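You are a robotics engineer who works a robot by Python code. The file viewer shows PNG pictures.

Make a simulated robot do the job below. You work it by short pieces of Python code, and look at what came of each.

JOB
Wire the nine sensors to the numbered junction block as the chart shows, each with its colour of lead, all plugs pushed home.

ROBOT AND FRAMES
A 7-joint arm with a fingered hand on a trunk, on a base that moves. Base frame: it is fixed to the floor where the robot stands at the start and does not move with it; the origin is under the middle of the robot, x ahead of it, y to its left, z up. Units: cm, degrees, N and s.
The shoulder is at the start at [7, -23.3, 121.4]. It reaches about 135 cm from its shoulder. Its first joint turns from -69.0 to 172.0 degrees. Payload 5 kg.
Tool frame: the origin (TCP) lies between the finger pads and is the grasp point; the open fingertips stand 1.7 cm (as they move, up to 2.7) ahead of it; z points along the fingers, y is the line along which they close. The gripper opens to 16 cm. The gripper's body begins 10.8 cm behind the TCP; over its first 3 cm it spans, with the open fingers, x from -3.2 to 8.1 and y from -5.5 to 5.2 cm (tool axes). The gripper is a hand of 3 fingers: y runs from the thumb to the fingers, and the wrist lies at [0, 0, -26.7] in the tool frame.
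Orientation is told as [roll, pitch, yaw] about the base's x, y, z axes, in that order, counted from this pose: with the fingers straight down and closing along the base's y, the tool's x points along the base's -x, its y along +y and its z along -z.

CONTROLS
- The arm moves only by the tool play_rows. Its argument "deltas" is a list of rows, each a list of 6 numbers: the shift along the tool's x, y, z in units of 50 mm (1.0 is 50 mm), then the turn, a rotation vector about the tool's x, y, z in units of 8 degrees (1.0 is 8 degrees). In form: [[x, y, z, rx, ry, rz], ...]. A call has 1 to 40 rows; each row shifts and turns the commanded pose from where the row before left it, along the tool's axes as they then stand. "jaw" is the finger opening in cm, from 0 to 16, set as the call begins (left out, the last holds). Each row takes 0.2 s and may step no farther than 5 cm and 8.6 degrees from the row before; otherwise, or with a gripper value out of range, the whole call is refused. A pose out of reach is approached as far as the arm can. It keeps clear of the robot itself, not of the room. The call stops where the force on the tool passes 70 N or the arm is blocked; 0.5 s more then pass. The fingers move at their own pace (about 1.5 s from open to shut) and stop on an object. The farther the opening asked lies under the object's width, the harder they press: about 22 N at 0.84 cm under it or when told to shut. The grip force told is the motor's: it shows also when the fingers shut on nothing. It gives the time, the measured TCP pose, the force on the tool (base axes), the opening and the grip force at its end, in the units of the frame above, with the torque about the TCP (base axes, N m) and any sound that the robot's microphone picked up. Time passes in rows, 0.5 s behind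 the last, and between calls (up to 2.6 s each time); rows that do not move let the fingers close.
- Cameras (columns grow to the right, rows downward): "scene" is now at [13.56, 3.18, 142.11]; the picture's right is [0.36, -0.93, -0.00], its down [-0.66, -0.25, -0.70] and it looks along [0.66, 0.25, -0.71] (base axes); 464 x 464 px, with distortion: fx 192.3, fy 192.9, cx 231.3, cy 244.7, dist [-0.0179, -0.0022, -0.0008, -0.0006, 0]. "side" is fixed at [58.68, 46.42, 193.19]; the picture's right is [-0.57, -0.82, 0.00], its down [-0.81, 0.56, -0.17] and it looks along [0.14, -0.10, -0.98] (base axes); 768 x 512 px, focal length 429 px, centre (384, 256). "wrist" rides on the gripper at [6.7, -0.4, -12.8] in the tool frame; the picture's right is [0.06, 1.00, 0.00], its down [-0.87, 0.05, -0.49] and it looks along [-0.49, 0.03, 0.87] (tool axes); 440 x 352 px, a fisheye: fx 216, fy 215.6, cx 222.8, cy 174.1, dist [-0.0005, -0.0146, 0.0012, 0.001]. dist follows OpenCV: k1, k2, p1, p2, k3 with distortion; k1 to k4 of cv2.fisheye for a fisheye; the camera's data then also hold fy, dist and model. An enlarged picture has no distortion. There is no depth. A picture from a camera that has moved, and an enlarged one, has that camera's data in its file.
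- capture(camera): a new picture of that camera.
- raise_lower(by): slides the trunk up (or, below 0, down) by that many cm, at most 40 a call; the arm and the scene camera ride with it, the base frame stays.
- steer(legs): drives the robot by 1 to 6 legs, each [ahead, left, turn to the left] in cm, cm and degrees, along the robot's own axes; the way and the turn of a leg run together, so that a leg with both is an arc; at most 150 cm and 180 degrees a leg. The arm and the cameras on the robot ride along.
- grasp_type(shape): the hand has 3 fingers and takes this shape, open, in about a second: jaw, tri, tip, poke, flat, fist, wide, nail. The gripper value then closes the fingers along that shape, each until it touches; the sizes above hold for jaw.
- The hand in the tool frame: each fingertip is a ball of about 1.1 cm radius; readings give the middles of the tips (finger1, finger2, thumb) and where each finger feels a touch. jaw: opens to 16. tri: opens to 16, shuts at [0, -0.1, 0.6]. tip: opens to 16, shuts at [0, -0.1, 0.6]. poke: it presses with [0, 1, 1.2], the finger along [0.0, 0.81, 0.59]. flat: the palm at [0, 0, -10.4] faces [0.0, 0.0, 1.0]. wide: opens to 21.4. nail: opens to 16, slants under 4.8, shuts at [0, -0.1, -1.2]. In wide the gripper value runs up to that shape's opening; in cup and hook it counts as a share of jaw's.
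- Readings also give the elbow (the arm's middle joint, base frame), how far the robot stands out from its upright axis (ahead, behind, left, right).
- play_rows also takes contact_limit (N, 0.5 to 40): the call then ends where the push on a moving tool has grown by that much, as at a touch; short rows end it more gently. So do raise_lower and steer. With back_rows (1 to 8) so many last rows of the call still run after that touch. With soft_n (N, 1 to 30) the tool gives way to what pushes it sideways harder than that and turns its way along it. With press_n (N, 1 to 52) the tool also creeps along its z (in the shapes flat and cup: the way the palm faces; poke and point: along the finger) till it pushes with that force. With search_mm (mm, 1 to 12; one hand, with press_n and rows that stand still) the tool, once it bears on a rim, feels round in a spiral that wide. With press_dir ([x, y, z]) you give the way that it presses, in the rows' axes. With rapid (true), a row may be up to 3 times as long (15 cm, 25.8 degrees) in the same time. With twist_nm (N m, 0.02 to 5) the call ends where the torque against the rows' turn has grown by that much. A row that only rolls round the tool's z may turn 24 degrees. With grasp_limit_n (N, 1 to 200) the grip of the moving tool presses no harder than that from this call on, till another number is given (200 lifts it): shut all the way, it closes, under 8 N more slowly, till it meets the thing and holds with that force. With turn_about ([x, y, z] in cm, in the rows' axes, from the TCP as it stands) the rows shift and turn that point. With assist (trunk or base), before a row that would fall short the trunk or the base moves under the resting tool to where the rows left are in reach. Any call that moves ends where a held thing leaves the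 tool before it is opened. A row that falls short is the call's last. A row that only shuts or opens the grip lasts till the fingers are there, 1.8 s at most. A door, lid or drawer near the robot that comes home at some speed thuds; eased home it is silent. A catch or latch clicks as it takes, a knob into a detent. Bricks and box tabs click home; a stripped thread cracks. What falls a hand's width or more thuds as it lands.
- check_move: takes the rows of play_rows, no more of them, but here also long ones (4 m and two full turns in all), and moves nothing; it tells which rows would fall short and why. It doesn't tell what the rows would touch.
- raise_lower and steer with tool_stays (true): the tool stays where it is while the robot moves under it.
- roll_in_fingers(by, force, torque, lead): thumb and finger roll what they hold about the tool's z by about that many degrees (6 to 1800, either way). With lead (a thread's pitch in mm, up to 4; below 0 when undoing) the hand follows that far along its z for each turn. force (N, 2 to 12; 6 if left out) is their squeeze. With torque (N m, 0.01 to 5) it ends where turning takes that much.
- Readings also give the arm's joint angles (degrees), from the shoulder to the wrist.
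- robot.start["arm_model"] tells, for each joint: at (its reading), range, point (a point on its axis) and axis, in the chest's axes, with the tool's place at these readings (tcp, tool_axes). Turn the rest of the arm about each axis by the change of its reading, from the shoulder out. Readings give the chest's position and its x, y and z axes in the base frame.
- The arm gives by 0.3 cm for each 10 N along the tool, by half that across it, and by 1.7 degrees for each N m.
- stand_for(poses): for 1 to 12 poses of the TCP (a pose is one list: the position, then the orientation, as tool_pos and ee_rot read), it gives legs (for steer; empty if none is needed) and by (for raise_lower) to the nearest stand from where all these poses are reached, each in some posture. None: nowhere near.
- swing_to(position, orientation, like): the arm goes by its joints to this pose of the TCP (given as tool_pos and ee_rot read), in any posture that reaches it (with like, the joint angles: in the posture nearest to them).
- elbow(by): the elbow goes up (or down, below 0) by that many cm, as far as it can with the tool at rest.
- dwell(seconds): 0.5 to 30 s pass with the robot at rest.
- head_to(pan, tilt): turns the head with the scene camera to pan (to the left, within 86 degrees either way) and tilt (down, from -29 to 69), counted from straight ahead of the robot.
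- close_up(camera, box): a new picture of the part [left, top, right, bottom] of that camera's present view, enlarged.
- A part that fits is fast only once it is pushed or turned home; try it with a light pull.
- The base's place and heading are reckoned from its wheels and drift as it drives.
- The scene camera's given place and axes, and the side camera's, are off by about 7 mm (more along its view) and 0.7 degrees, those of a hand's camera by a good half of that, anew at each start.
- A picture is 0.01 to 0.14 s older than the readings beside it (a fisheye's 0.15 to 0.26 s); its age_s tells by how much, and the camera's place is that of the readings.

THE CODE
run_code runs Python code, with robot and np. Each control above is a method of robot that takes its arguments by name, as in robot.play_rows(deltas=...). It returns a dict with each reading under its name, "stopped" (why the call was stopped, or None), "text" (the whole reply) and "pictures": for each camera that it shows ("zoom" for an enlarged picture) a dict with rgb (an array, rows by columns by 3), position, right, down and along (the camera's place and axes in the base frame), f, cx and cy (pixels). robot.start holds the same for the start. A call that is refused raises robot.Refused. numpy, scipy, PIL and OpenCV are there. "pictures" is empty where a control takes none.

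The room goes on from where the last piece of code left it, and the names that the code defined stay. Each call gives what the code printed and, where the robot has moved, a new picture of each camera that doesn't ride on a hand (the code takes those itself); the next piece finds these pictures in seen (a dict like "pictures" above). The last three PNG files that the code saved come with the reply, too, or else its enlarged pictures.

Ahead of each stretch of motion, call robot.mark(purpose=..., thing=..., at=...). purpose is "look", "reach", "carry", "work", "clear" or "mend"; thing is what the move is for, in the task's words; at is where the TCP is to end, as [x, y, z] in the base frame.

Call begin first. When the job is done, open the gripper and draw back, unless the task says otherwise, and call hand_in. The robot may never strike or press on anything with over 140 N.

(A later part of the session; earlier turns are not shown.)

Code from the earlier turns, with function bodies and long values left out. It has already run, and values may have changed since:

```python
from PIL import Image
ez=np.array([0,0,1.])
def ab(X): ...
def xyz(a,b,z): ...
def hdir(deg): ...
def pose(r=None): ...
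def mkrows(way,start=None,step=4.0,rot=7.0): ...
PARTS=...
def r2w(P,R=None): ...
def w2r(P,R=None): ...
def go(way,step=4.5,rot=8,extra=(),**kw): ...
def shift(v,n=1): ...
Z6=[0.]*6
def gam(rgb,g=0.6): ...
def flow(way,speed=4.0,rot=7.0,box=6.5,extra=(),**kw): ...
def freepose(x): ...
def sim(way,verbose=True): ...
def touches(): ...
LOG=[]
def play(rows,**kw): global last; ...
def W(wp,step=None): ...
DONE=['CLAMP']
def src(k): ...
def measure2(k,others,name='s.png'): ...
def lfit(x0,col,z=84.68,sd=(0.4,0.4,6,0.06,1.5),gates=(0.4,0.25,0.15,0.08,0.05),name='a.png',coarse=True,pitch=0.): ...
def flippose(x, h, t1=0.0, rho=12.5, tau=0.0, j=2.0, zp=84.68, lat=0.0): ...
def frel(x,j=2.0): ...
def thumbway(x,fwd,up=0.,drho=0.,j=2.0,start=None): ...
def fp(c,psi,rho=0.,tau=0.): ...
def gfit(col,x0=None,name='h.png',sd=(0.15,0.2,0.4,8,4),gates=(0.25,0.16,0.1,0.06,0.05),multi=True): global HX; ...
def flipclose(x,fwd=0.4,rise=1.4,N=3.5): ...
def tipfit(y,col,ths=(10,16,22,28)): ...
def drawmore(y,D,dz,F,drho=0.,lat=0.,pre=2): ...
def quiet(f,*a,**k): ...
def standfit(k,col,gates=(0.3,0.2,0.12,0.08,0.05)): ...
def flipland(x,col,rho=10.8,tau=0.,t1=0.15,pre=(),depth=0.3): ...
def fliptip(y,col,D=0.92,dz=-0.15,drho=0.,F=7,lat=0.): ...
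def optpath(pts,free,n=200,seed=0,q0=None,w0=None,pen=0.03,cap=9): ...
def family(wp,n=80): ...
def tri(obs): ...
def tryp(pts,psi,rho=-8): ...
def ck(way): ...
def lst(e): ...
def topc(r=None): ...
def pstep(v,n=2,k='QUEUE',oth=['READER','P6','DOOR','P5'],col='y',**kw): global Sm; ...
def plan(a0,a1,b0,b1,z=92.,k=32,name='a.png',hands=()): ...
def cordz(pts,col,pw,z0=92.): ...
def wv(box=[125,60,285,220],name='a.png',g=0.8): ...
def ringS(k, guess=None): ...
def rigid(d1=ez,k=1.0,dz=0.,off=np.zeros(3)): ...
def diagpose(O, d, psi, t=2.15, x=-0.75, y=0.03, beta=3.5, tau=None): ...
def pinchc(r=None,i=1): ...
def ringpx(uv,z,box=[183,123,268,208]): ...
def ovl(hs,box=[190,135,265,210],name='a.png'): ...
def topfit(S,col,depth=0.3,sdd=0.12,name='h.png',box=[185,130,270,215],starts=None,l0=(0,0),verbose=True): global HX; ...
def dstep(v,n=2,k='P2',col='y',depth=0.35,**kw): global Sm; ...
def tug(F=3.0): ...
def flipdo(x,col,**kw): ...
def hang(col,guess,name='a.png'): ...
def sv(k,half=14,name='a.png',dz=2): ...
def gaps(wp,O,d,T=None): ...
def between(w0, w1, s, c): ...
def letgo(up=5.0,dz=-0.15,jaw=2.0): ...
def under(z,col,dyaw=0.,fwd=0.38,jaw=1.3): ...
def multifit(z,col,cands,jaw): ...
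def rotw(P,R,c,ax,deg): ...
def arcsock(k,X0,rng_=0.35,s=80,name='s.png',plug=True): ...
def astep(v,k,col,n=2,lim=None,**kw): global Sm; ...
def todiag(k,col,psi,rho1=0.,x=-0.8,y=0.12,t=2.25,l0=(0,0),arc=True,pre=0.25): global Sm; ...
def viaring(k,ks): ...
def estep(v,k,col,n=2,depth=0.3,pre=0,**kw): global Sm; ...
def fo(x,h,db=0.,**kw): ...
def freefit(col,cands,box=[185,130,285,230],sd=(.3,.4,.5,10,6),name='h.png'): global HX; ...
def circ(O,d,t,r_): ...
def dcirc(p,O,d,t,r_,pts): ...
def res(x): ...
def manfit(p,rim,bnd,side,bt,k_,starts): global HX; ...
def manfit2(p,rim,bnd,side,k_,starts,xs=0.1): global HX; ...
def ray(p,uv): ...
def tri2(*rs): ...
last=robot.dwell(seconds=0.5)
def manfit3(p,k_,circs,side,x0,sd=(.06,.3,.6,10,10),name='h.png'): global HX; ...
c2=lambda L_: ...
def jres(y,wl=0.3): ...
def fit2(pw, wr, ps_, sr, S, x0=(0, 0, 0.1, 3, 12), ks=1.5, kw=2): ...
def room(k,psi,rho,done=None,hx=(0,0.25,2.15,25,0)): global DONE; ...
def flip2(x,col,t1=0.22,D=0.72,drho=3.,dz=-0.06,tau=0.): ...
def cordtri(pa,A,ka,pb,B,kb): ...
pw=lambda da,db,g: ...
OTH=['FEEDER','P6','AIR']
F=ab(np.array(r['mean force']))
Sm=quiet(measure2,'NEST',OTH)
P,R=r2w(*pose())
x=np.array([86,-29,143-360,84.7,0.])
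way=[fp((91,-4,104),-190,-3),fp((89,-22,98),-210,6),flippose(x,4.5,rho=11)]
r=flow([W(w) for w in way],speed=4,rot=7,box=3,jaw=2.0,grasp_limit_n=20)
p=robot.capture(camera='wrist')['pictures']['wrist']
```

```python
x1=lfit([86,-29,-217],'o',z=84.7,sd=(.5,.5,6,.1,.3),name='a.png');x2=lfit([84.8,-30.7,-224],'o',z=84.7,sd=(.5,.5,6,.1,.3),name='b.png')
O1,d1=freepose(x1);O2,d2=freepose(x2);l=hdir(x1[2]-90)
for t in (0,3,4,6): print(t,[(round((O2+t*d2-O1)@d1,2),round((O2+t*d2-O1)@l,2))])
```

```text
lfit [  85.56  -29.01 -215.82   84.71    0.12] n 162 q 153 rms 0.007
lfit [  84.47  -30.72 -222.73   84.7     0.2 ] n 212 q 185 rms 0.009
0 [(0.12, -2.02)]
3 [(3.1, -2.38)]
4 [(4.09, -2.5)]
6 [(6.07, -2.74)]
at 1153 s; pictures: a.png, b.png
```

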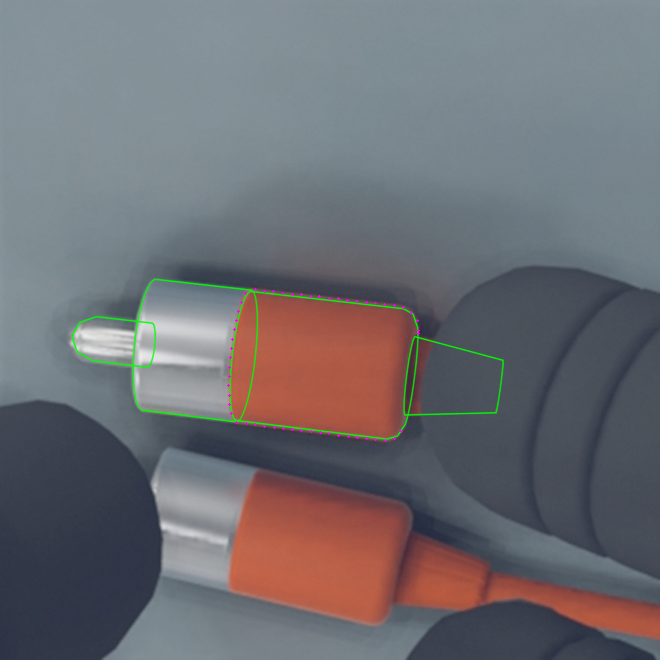

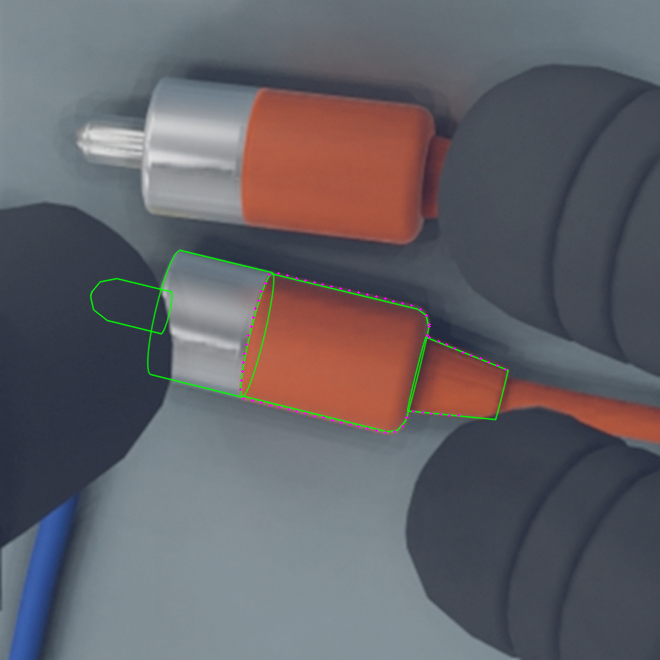

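```python
r=play(mkrows([W(flippose(x1,0.9,rho=11,t1=0.15),1.2)],rot=3))
x=lfit(x1,'o',z=84.68,sd=(.5,.5,6,.05,.3),coarse=False);frel(x)
y,o,z,good=flip2(x,'o',D=0.74,dz=-0.1,drho=2)
if z is not None:
    t=np.array(last['touch'][2])-np.array(last['fingertips'][2]);P,R=r2w(*pose());n=R@t;print('normal tilt %.0f'%np.degrees(np.arctan2(-n@hdir(y[2]),-n[2])),last['ft_force'])
```

```text
lfit [  85.53  -28.87 -215.79   84.67    0.17] n 163 q 150 rms 0.008
   t/lat/up  thumb [ 0.07 -0.28  2.66] f1 [4.23 1.19 1.8 ] f2 [ 4.23 -1.81  1.77]  yaw err -0.3
landed None [-0.47  0.17  3.5 ] [[1.42, 1.97, 0.62], [-1.51, 2.01, 0.62], [-0.03, -2.21, 0.48]]
   touch [None, None, array([ 85.86, -29.17,  85.42])] tips [array([ 90.1 , -30.18,  85.62]), array([ 88.42, -32.58,  85.6 ]), array([ 85.93, -28.98,  86.53])]
lfit [  85.59  -28.98 -215.92   84.69    0.73] n 174 q 157 rms 0.008
   t/lat/up  thumb [0.28 0.23 1.79] f1 [4.43 1.75 1.  ] f2 [ 4.47 -1.25  0.97]  yaw err 0.3
draw None F fwd -0.5 lat 0.9 up 8.7
   touch [None, None, array([ 85.51, -29.09,  85.63])] tips [array([ 89.29, -30.07,  85.45]), array([ 87.61, -32.47,  85.43]), array([ 85.14, -28.81,  86.49])]
[[1.42, 1.97, 0.62], [-1.51, 2.01, 0.62], [0.02, -2.26, 0.5]]
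lfit [  85.26  -29.02 -212.87   84.66  -29.42] n 158 q 137 rms 0.010
   t/lat/up  thumb [0.74 0.09 1.62] f1 [ 3.92  1.39 -1.28] f2 [ 3.79 -1.61 -1.25]  yaw err -2.9
good True
normal tilt 29 [0.7, 0.8, 8.7]
at 1158 s; pictures: scene, side, a.png
```

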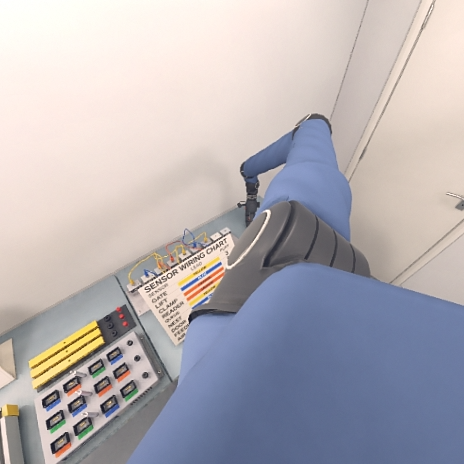

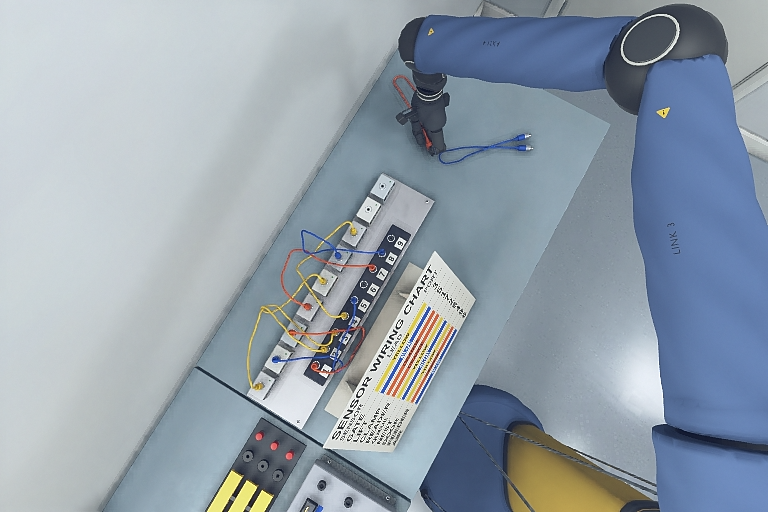

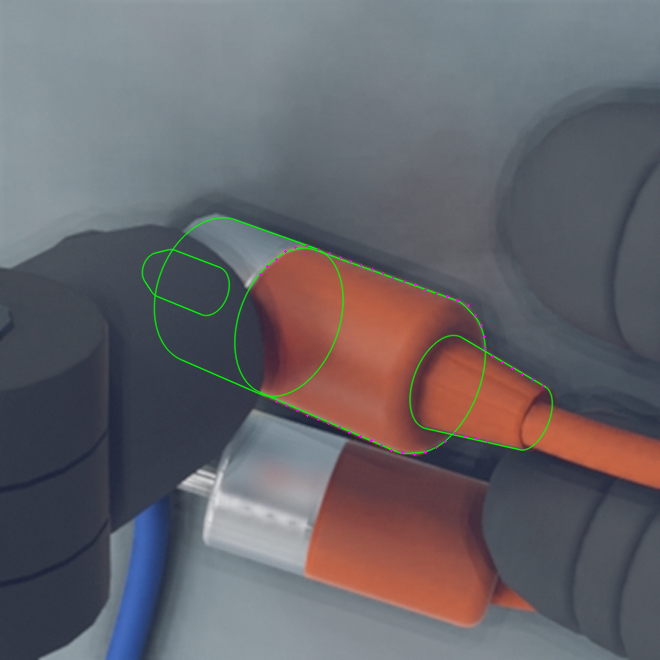

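```python
flipclose(z);wv([170,110,290,230],'b.png',0.7);gfit('o',x0=[0,0.2,2.2,27,0],sd=(.15,.25,.5,10,5))
```

```text
shut stopped in row 6: the held thing left the tool; the commanded pose is now the measured one [0.51 0.86 0.4 ] 0.19 0.1 [[1.55, 0.79, 0.66], [-1.48, 0.72, 0.71], [0.01, -1.67, 0.59]] None
gfit [ 0.1   0.45  2.97 16.8   5.39] pin end [ 0.43 -0.58  4.  ] n 24 q 12 rms 0.031 sd [0.08 0.06 0.17 1.41 2.47] t of pads [2.88 3.09 2.38] gaps [-0.12 -0.01  0.28]
at 1159 s; pictures: scene, side, b.png, h.png
```

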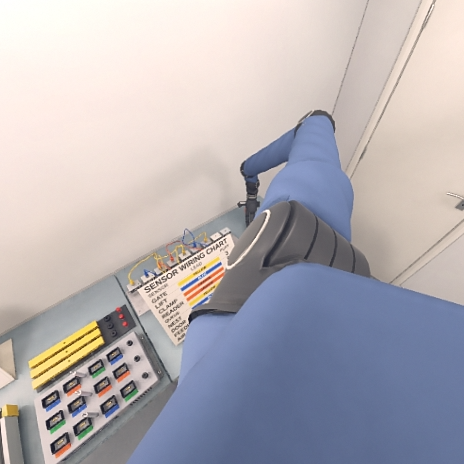

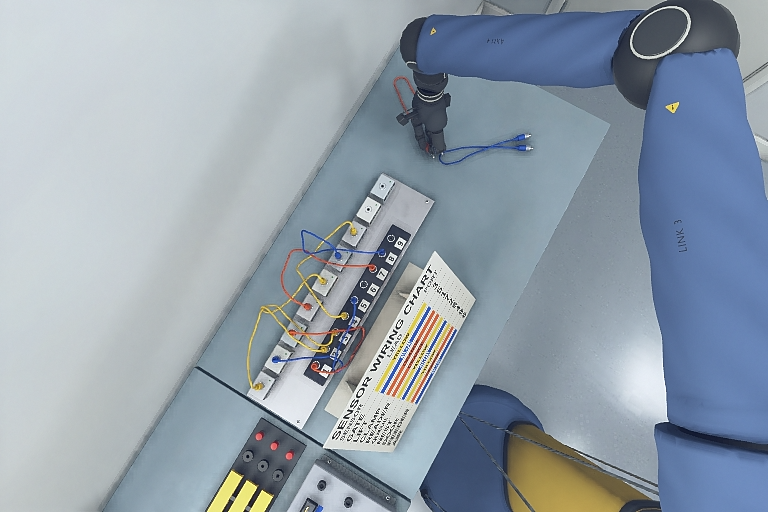

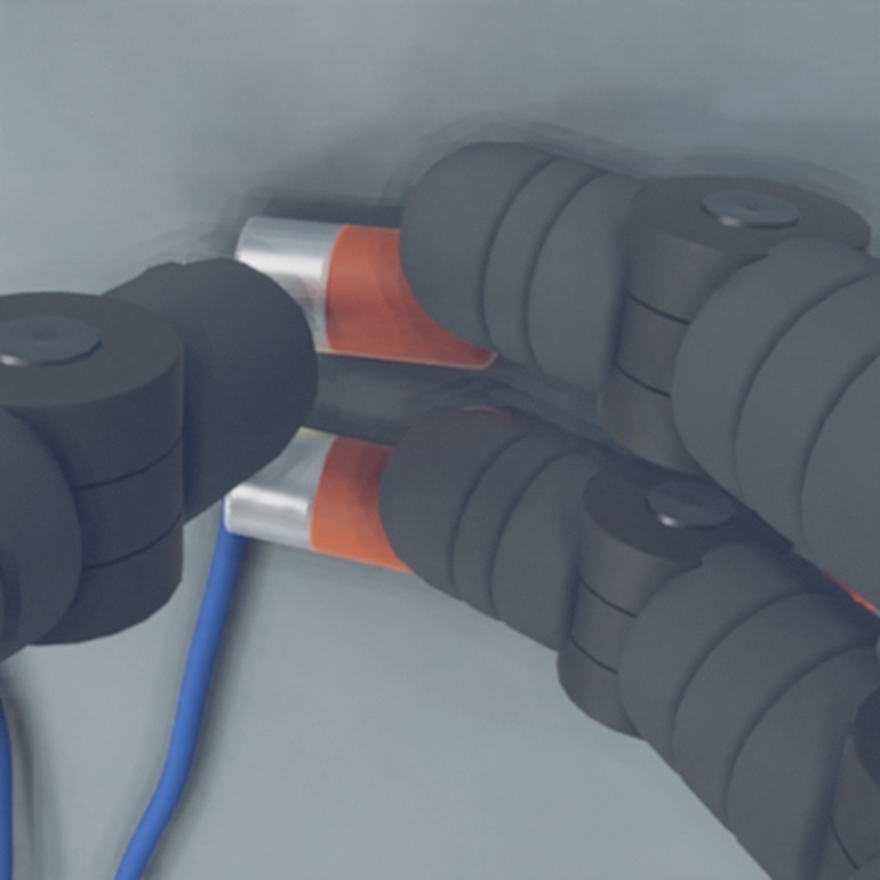

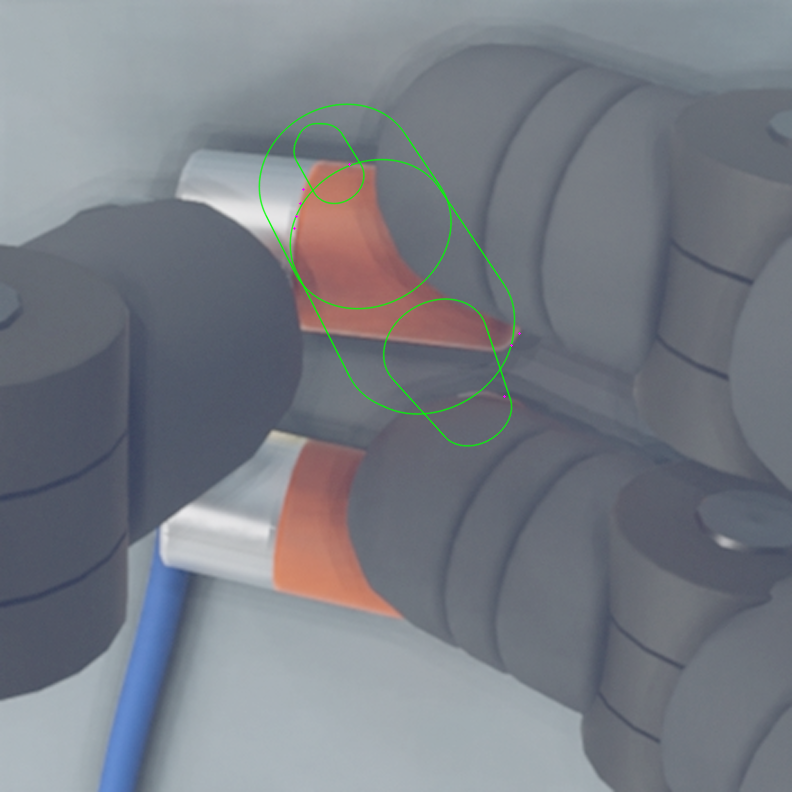

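```python
robot.mark(purpose='mend',thing="orange plug that slipped out",at=[float(v) for v in w2r(*flippose(x,0,rho=11))[0]])
xa=lfit([85.2,-28.7,-216],'o',z=84.68,sd=(.5,.5,6,.05,.3),name='c.png')
r=play(mkrows([W(flippose(xa,1.0,rho=11,t1=0.3),0.4)],rot=2),jaw=2.0,grasp_limit_n=20);print(r['fingertips'],r['opening'])
x1=lfit(xa,'o',z=84.68,sd=(.5,.5,6,.05,.3));frel(x1)
x2=lfit([84.0,-30.8,-220],'o',z=84.68,sd=(.5,.5,6,.1,.3),name='b.png')
O1,d1=freepose(x1);O2,d2=freepose(x2);l=hdir(x1[2]-90)
for t in (0,3,4,6): print(t,[(round((O2+t*d2-O1)@d1,2),round((O2+t*d2-O1)@l,2))])
```

```text
lfit [  84.81  -28.47 -213.93   84.68    0.04] n 75 q 72 rms 0.005
[[1.5, 2.16, 0.54], [-1.48, 2.12, 0.61], [-0.05, -2.21, 0.49]] 1.98
lfit [  84.8   -28.72 -212.64   84.7     0.15] n 195 q 176 rms 0.010
   t/lat/up  thumb [0.21 0.09 2.98] f1 [4.39 1.5  2.14] f2 [ 4.35 -1.5   2.12]  yaw err -1.3
lfit [  83.24  -30.85 -218.71   84.72    0.14] n 188 q 175 rms 0.008
0 [(-0.17, -2.64)]
3 [(2.82, -2.95)]
4 [(3.81, -3.06)]
6 [(5.8, -3.27)]
at 1160 s; pictures: scene, side, c.png, a.png, b.png
```

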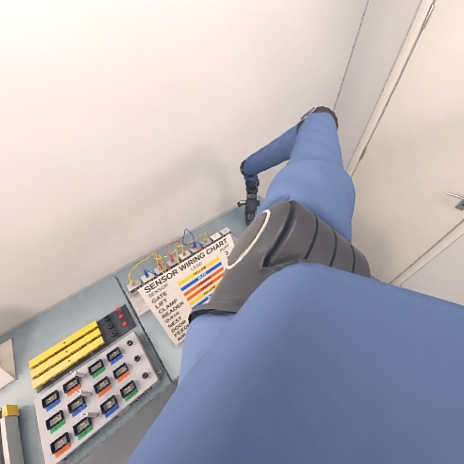

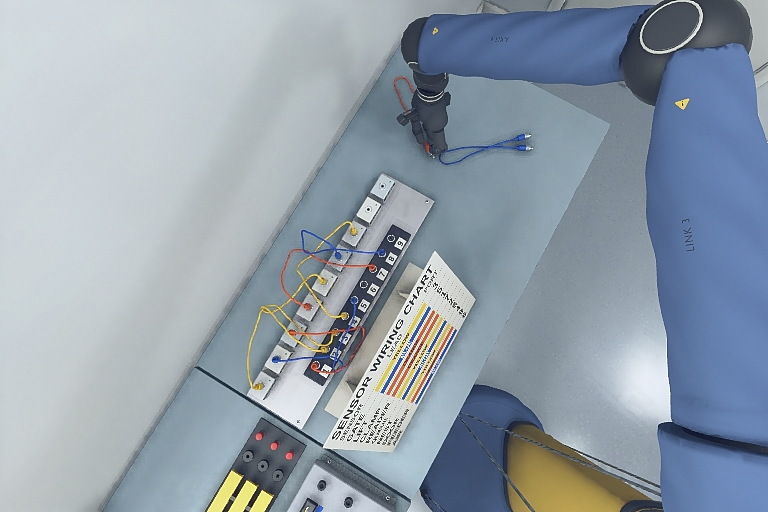

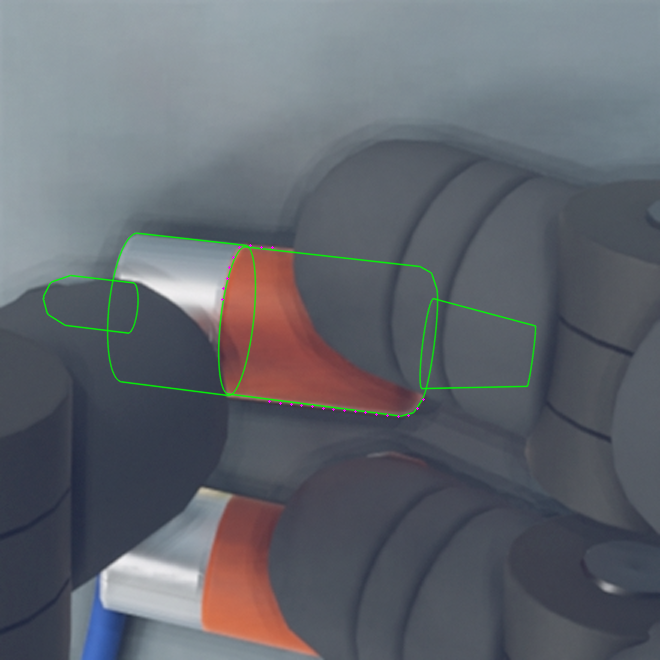

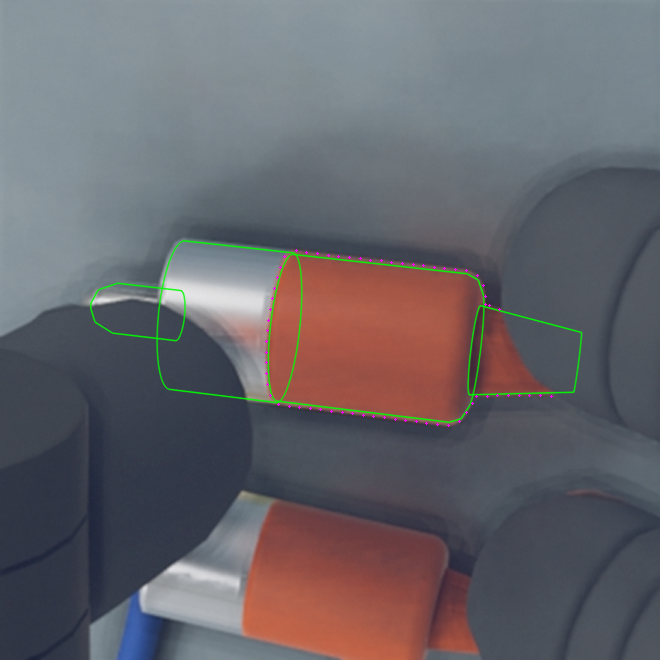

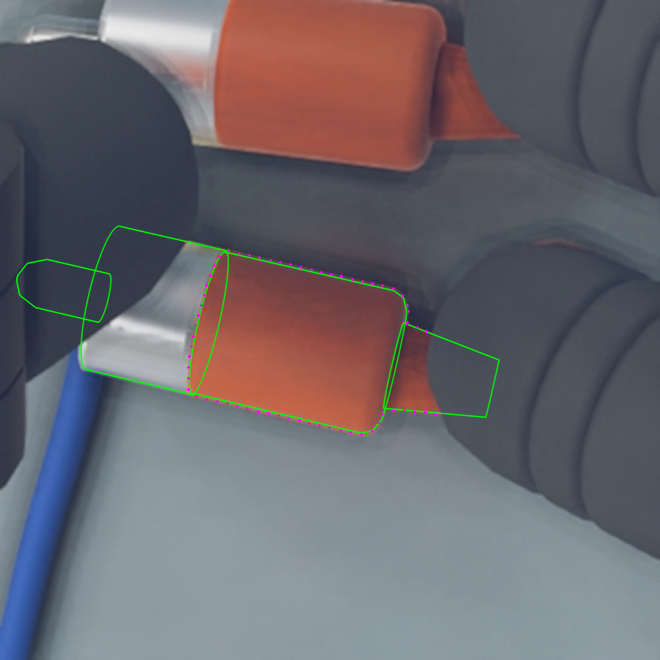

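```python
robot.mark(purpose='reach',thing='plug of the orange lead for FEEDER',at=[float(v) for v in xyz(x1[0],x1[1],85.8)])
y,o,z,good=flip2(x1,'o',D=0.74,dz=-0.1,drho=2)
print(z,good)
```

```text
landed None [-0.79  0.47 10.4 ] [[1.5, 2.16, 0.54], [-1.48, 2.12, 0.61], [-0.05, -2.21, 0.49]]
   touch [None, None, array([ 85.32, -28.64,  85.6 ])] tips [array([ 89.58, -29.78,  85.69]), array([ 87.93, -32.26,  85.64]), array([ 85.14, -28.78,  86.58])]
lfit [  84.82  -28.48 -212.96   84.7     0.53] n 180 q 155 rms 0.010
   t/lat/up  thumb [ 0.44 -0.02  1.84] f1 [4.58 1.5  1.01] f2 [ 4.63 -1.5   0.99]  yaw err 0.4
draw None F fwd 0.8 lat 0.1 up 2.7
   touch [None, None, array([ 84.52, -28.22,  85.41])] tips [array([ 88.8 , -29.2 ,  85.31]), array([ 87.14, -31.68,  85.24]), array([ 84.14, -27.96,  86.37])]
[[1.5, 2.16, 0.54], [-1.48, 2.12, 0.61], [0.03, -2.55, 0.52]]
lfit [  84.75  -28.26 -214.06   84.66  -12.25] n 208 q 179 rms 0.011
   t/lat/up  thumb [ 0.04 -0.12  1.65] f1 [ 3.81  1.48 -0.17] f2 [ 3.9  -1.52 -0.23]  yaw err 1.4
good False
[  84.75  -28.26 -214.06   84.66  -12.25] False
at 1165 s; pictures: scene, side, a.png
```

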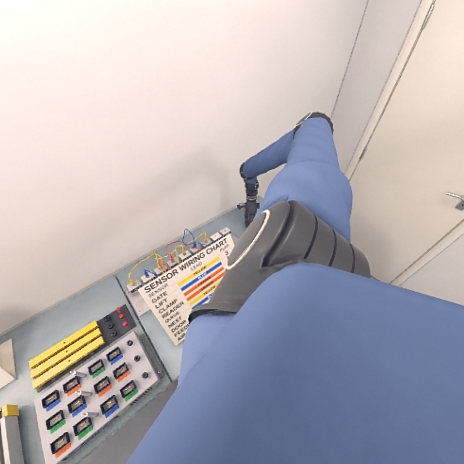

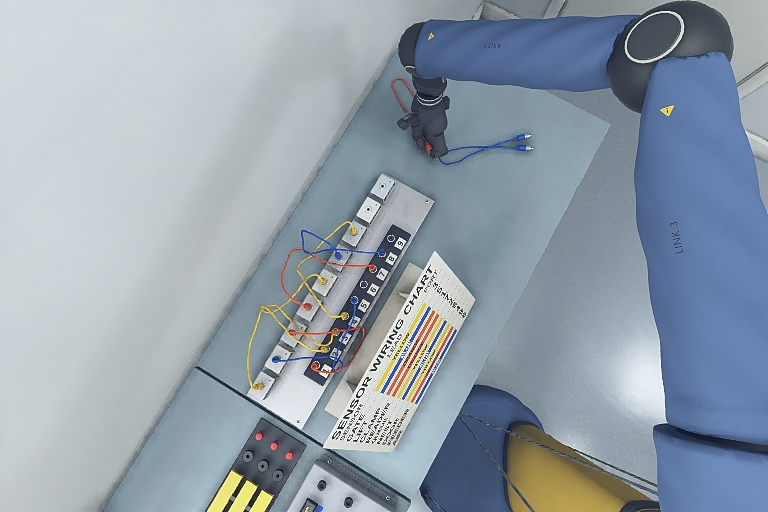

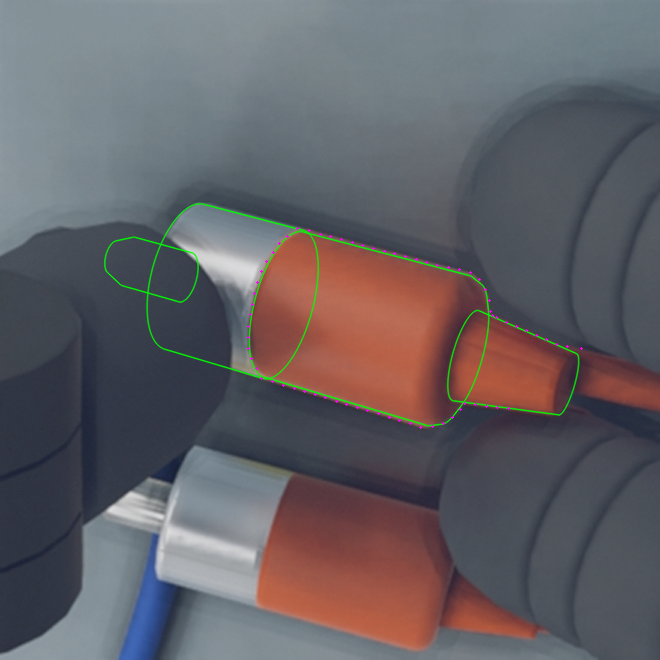

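```python
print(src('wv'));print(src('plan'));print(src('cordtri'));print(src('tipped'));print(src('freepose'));print(PARTS)
wv([40,60,400,352],'a.png',0.7)
for e in LOG[-6:]: print(e if not isinstance(e,dict) else list(e.keys())[:5])
```

```text
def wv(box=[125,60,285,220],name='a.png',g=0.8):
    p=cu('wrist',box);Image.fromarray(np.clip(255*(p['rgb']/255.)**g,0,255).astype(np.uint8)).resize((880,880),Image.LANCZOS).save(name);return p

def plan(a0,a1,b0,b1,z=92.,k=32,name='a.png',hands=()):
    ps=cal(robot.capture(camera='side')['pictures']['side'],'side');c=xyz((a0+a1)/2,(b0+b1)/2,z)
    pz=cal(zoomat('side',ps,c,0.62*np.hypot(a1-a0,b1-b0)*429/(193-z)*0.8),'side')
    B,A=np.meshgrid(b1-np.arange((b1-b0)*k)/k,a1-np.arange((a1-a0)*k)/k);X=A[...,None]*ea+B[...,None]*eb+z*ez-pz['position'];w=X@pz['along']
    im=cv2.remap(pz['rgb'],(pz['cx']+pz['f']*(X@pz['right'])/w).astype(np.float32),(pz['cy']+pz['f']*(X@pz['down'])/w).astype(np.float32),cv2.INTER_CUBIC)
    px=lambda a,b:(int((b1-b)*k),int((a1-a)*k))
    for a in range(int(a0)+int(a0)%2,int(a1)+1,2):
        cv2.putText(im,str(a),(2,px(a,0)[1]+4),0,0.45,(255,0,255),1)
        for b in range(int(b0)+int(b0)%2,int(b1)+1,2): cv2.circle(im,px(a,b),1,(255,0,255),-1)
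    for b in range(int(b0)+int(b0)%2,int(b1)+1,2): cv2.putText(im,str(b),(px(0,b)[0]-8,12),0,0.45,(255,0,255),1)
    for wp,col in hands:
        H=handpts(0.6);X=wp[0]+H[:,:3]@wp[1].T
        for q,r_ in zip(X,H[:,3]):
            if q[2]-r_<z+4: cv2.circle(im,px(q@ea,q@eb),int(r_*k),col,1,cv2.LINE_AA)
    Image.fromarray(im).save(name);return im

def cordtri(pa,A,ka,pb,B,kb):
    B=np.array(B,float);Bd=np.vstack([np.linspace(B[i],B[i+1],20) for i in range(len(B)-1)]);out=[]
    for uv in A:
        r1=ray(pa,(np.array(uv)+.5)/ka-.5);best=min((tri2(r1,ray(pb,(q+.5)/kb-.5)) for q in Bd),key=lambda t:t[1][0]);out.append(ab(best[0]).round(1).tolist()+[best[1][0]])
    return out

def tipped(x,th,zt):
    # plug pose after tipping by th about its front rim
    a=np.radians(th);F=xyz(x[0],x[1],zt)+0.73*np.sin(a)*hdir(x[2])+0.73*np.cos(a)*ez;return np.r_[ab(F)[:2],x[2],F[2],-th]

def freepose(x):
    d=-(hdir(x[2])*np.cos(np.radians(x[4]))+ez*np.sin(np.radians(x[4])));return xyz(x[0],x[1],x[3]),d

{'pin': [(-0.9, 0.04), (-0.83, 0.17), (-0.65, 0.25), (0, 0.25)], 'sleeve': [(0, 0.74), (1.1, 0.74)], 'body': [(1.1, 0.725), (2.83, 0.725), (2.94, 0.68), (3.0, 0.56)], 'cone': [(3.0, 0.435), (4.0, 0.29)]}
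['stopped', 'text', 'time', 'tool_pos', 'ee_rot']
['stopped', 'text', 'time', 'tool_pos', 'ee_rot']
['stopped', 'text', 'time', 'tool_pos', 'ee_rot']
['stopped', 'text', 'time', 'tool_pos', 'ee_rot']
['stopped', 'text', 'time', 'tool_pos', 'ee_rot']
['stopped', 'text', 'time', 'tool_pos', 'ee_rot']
at 1165 s; pictures: a.png
```

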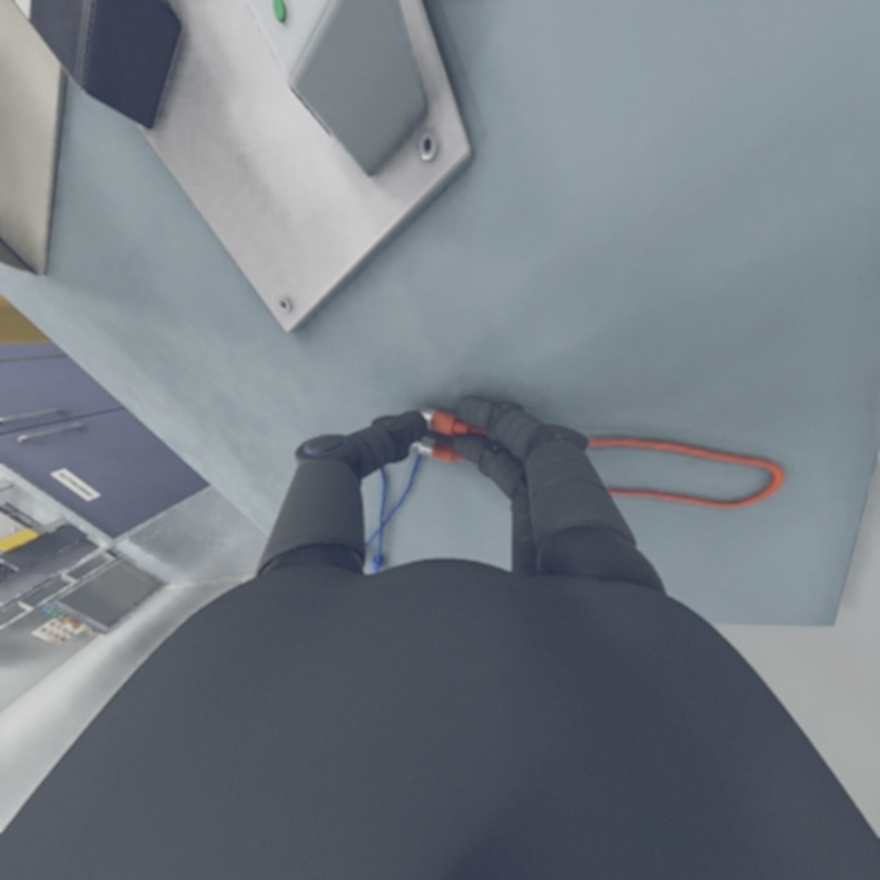

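```python
plan(76,90,-36,-22,z=84.4,k=55,name='a.png')
for e in LOG[-12:]: print(e['time'],ab(np.array(e['ft_force'])).round(1),e.get('mean force'),e['fingertips'],e['opening'],e['grip_force'],ab(r2w(np.array(e['tool_pos']),np.eye(3))[0]).round(2))
wv([150,150,260,260],'b.png',0.7)
```

```text
1144.1 [ 1.  -2.1 14.3] [1.49, -0.94, 13.63] [[1.53, -0.14, 0.28], [-1.52, 1.64, 0.66], [-0.03, -1.16, 0.26]] 0.29 15.8 [90.86  9.05 92.27]
1146.3 [-0.3 -1.5 -0.6] [0.63, -0.15, -0.06] [[1.43, 0.13, 0.38], [-1.48, 1.62, 0.77], [0.06, -1.34, 0.39]] 0.08 7.2 [90.92  9.18 93.01]
1148.4 [-0.   0.2 -0.1] None [[1.42, 1.97, 0.62], [-1.51, 2.01, 0.62], [-0.03, -2.21, 0.48]] 2.03 0.0 [91.05  9.05 97.1 ]
1149.5 [1.  0.3 0.1] None [[1.42, 1.97, 0.62], [-1.51, 2.01, 0.62], [-0.03, -2.21, 0.48]] 2.03 0.1 [ 90.54   8.32 103.91]
1152.7 [ 0.   0.1 -0.5] None [[1.42, 1.97, 0.62], [-1.51, 2.01, 0.62], [-0.03, -2.21, 0.48]] 2.03 0.0 [ 88.04 -30.17  91.19]
1154.0 [-0.1  0.6  0.1] None [[1.42, 1.97, 0.62], [-1.51, 2.01, 0.62], [-0.03, -2.21, 0.48]] 2.03 0.1 [ 87.23 -30.47  87.42]
1155.6 [-0.3  1.3  3. ] [-0.5, -0.05, 3.5] [[1.42, 1.97, 0.62], [-1.51, 2.01, 0.62], [-0.03, -2.21, 0.48]] 2.06 0.1 [ 87.79 -30.28  86.59]
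1157.4 [1.  0.4 8.7] None [[1.42, 1.97, 0.62], [-1.51, 2.01, 0.62], [0.02, -2.26, 0.5]] 2.06 0.1 [ 87.01 -30.18  86.48]
1159.3 [0.5 0.9 0.4] None [[1.55, 0.79, 0.66], [-1.48, 0.72, 0.71], [0.01, -1.67, 0.59]] 0.19 0.1 [ 86.59 -29.82  87.03]
1160.3 [0.6 0.2 0.7] None [[1.5, 2.16, 0.54], [-1.48, 2.12, 0.61], [-0.05, -2.21, 0.49]] 1.98 0.1 [ 86.89 -30.02  87.79]
1162.4 [-1.9  1.3 10.5] [-0.91, 0.09, 10.4] [[1.5, 2.16, 0.54], [-1.48, 2.12, 0.61], [-0.05, -2.21, 0.49]] 2.09 0.0 [ 87.08 -29.96  86.64]
1164.3 [-0.6  0.5  2.7] None [[1.5, 2.16, 0.54], [-1.48, 2.12, 0.61], [0.03, -2.55, 0.52]] 2.18 0.1 [ 86.31 -29.39  86.31]
at 1165 s; pictures: a.png, b.png
```

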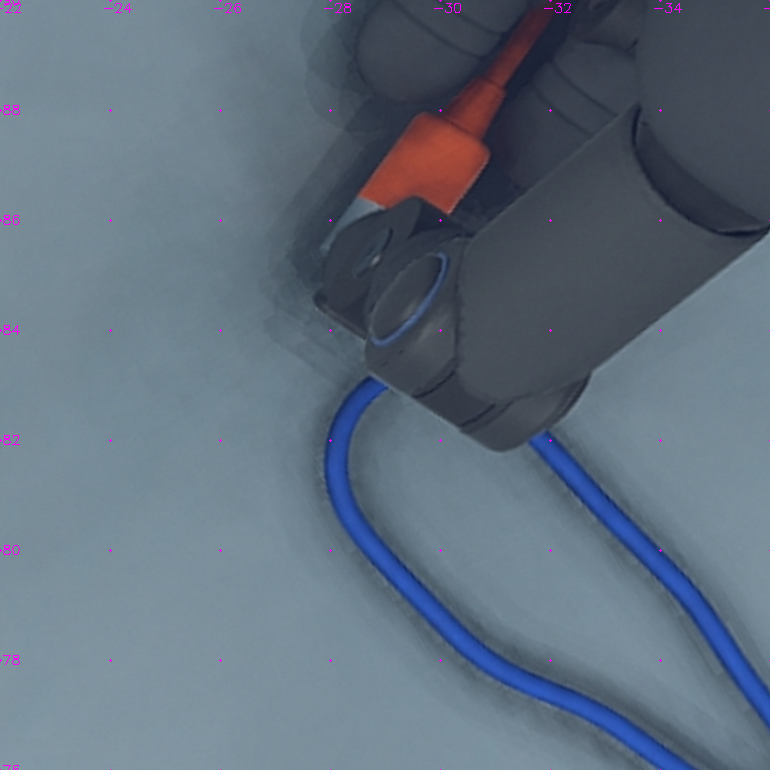

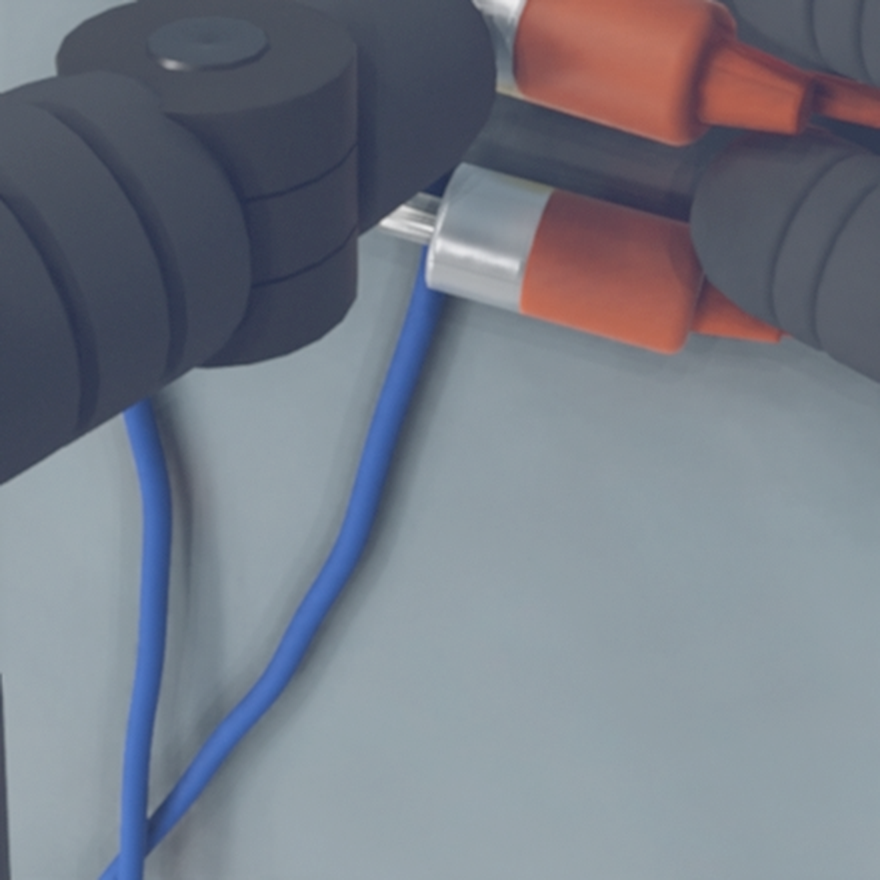

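```python
robot.mark(purpose='mend',thing='plug of the orange lead for FEEDER',at=[float(v) for v in xyz(86.9,-29.9,87.3)])
xf=np.r_[ab(xyz(z[0],z[1],84.7)-0.155*hdir(z[2]))[:2],z[2],84.68,0]
r=play(mkrows([W(thumbway(z,0.0,0.55),0.3),W(flippose(xf,0.5,t1=0.2,rho=10.8),0.4)],rot=3),jaw=2.0,grasp_limit_n=20)
print(r['fingertips'],r['ft_force'])
x1=lfit(xf,'o',z=84.68,sd=(.5,.5,6,.05,.3));o=frel(x1)
```

```text
[[1.5, 2.16, 0.54], [-1.48, 2.12, 0.61], [0.0, -2.26, 0.57]] [0.3, -0.3, -1.0]
lfit [  84.78  -28.41 -213.     84.68    0.24] n 191 q 164 rms 0.011
   t/lat/up  thumb [0.29 0.13 2.35] f1 [4.47 1.55 1.53] f2 [ 4.44 -1.45  1.51]  yaw err -1.1
at 1167 s; pictures: scene, side, a.png
```

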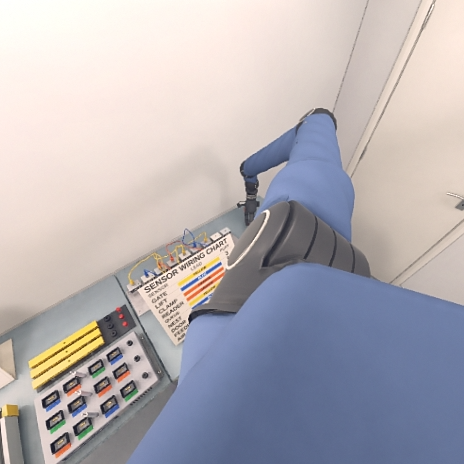

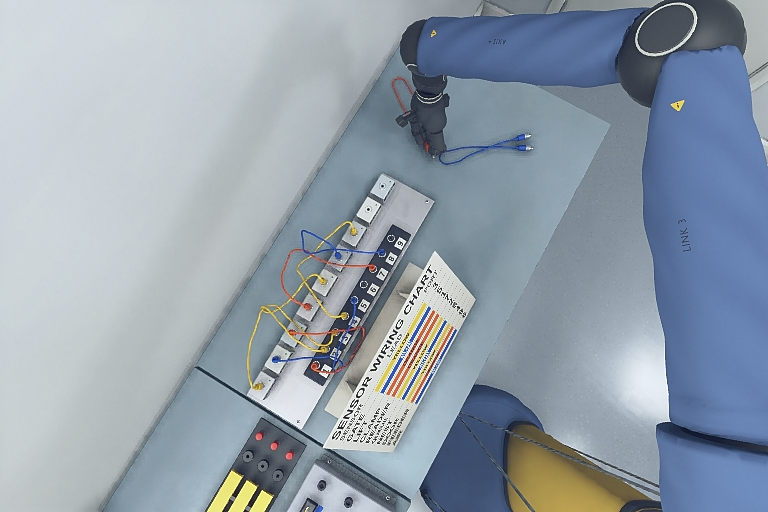

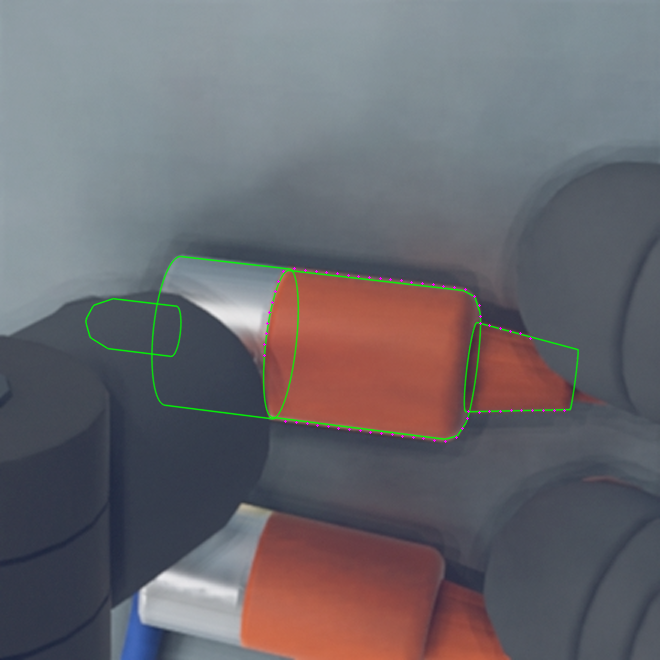

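```python
robot.mark(purpose='reach',thing='plug of the orange lead for FEEDER',at=[float(v) for v in xyz(86.9,-29.9,86.6)])
kw=dict(rho=10.8,zp=84.68,t1=0.18)
r=play(mkrows([W(flippose(x1,-0.22,**kw),0.18)],rot=3)+[Z6,Z6]);print(r['mean force'],r['fingertips']);touches()
y=lfit(x1,'o',z=84.68,sd=(0.3,0.3,5,0.05,1.0),coarse=False);o=frel(y)
```

```text
[0.05, -0.21, 5.26] [[1.5, 2.16, 0.54], [-1.48, 2.12, 0.61], [0.0, -2.26, 0.57]]
   touch [None, None, array([ 84.82, -28.52,  85.4 ])] tips [array([ 89.19, -29.59,  85.61]), array([ 87.52, -32.06,  85.56]), array([ 84.74, -28.47,  86.44])]
lfit [  84.72  -28.5  -213.42   84.7     0.91] n 194 q 175 rms 0.009
   t/lat/up  thumb [0.06 0.04 1.77] f1 [4.21 1.55 0.96] f2 [ 4.25 -1.45  0.94]  yaw err 0.2
at 1168 s; pictures: scene, side, a.png
```

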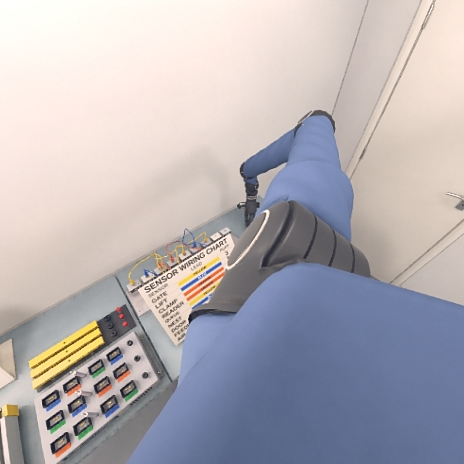

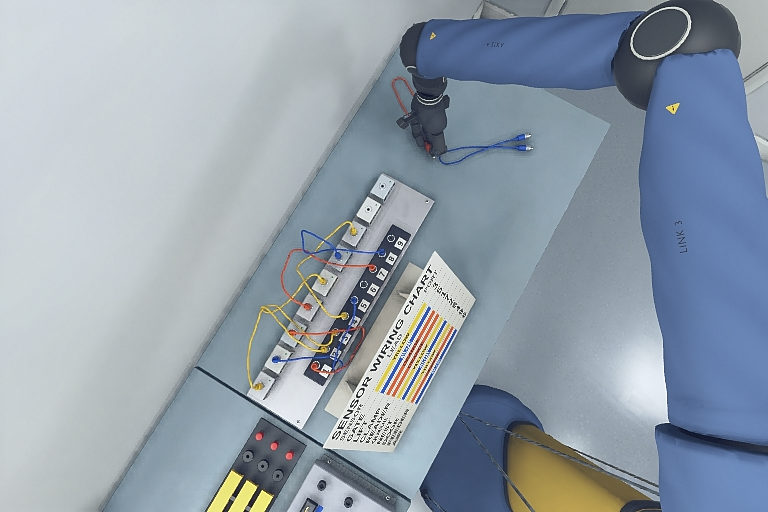

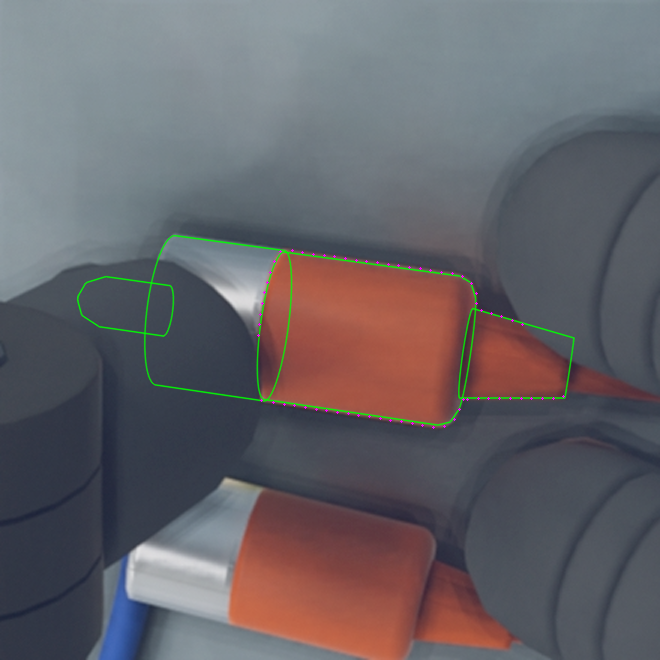

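```python
drawmore(y,0.66,-0.08,7,drho=2,lat=-o[2,1]*0.8,pre=1);print(last['fingertips']);z,o=tipfit(y,'o',(12,18,24,30))
```

```text
draw None F fwd -0.6 lat -0.6 up 6.8
   touch [None, None, array([ 84.65, -28.34,  85.74])] tips [array([ 88.7 , -29.27,  85.42]), array([ 87.05, -31.75,  85.37]), array([ 84.26, -28.21,  86.4 ])]
[[1.5, 2.16, 0.54], [-1.48, 2.12, 0.61], [0.0, -2.26, 0.57]]
lfit [  84.47  -28.35 -212.95   84.69  -18.26] n 179 q 152 rms 0.011
   t/lat/up  thumb [0.39 0.01 1.7 ] f1 [ 3.96  1.53 -0.55] f2 [ 4.   -1.47 -0.58]  yaw err 0.3
at 1170 s; pictures: scene, side, a.png
```

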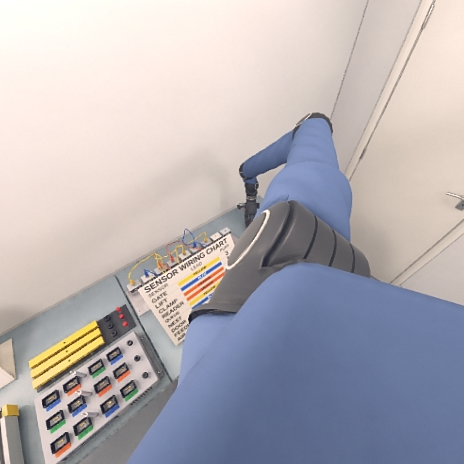

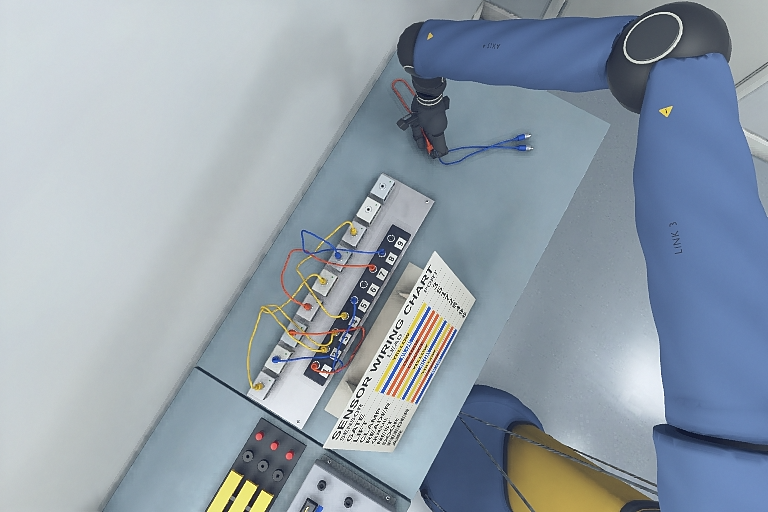

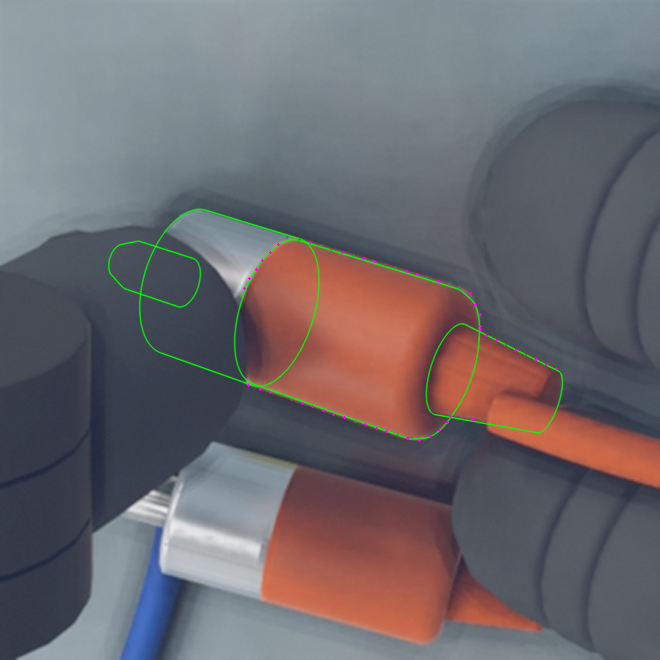

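```python
wv([195,120,295,220],'a.png',0.7)
plan(82,96,-38,-24,z=85.4,k=55,name='b.png');print(ab(np.array(last['ft_force'])))
```

```text
[ 0.16 -0.85  6.8 ]
at 1170 s; pictures: a.png, b.png
```

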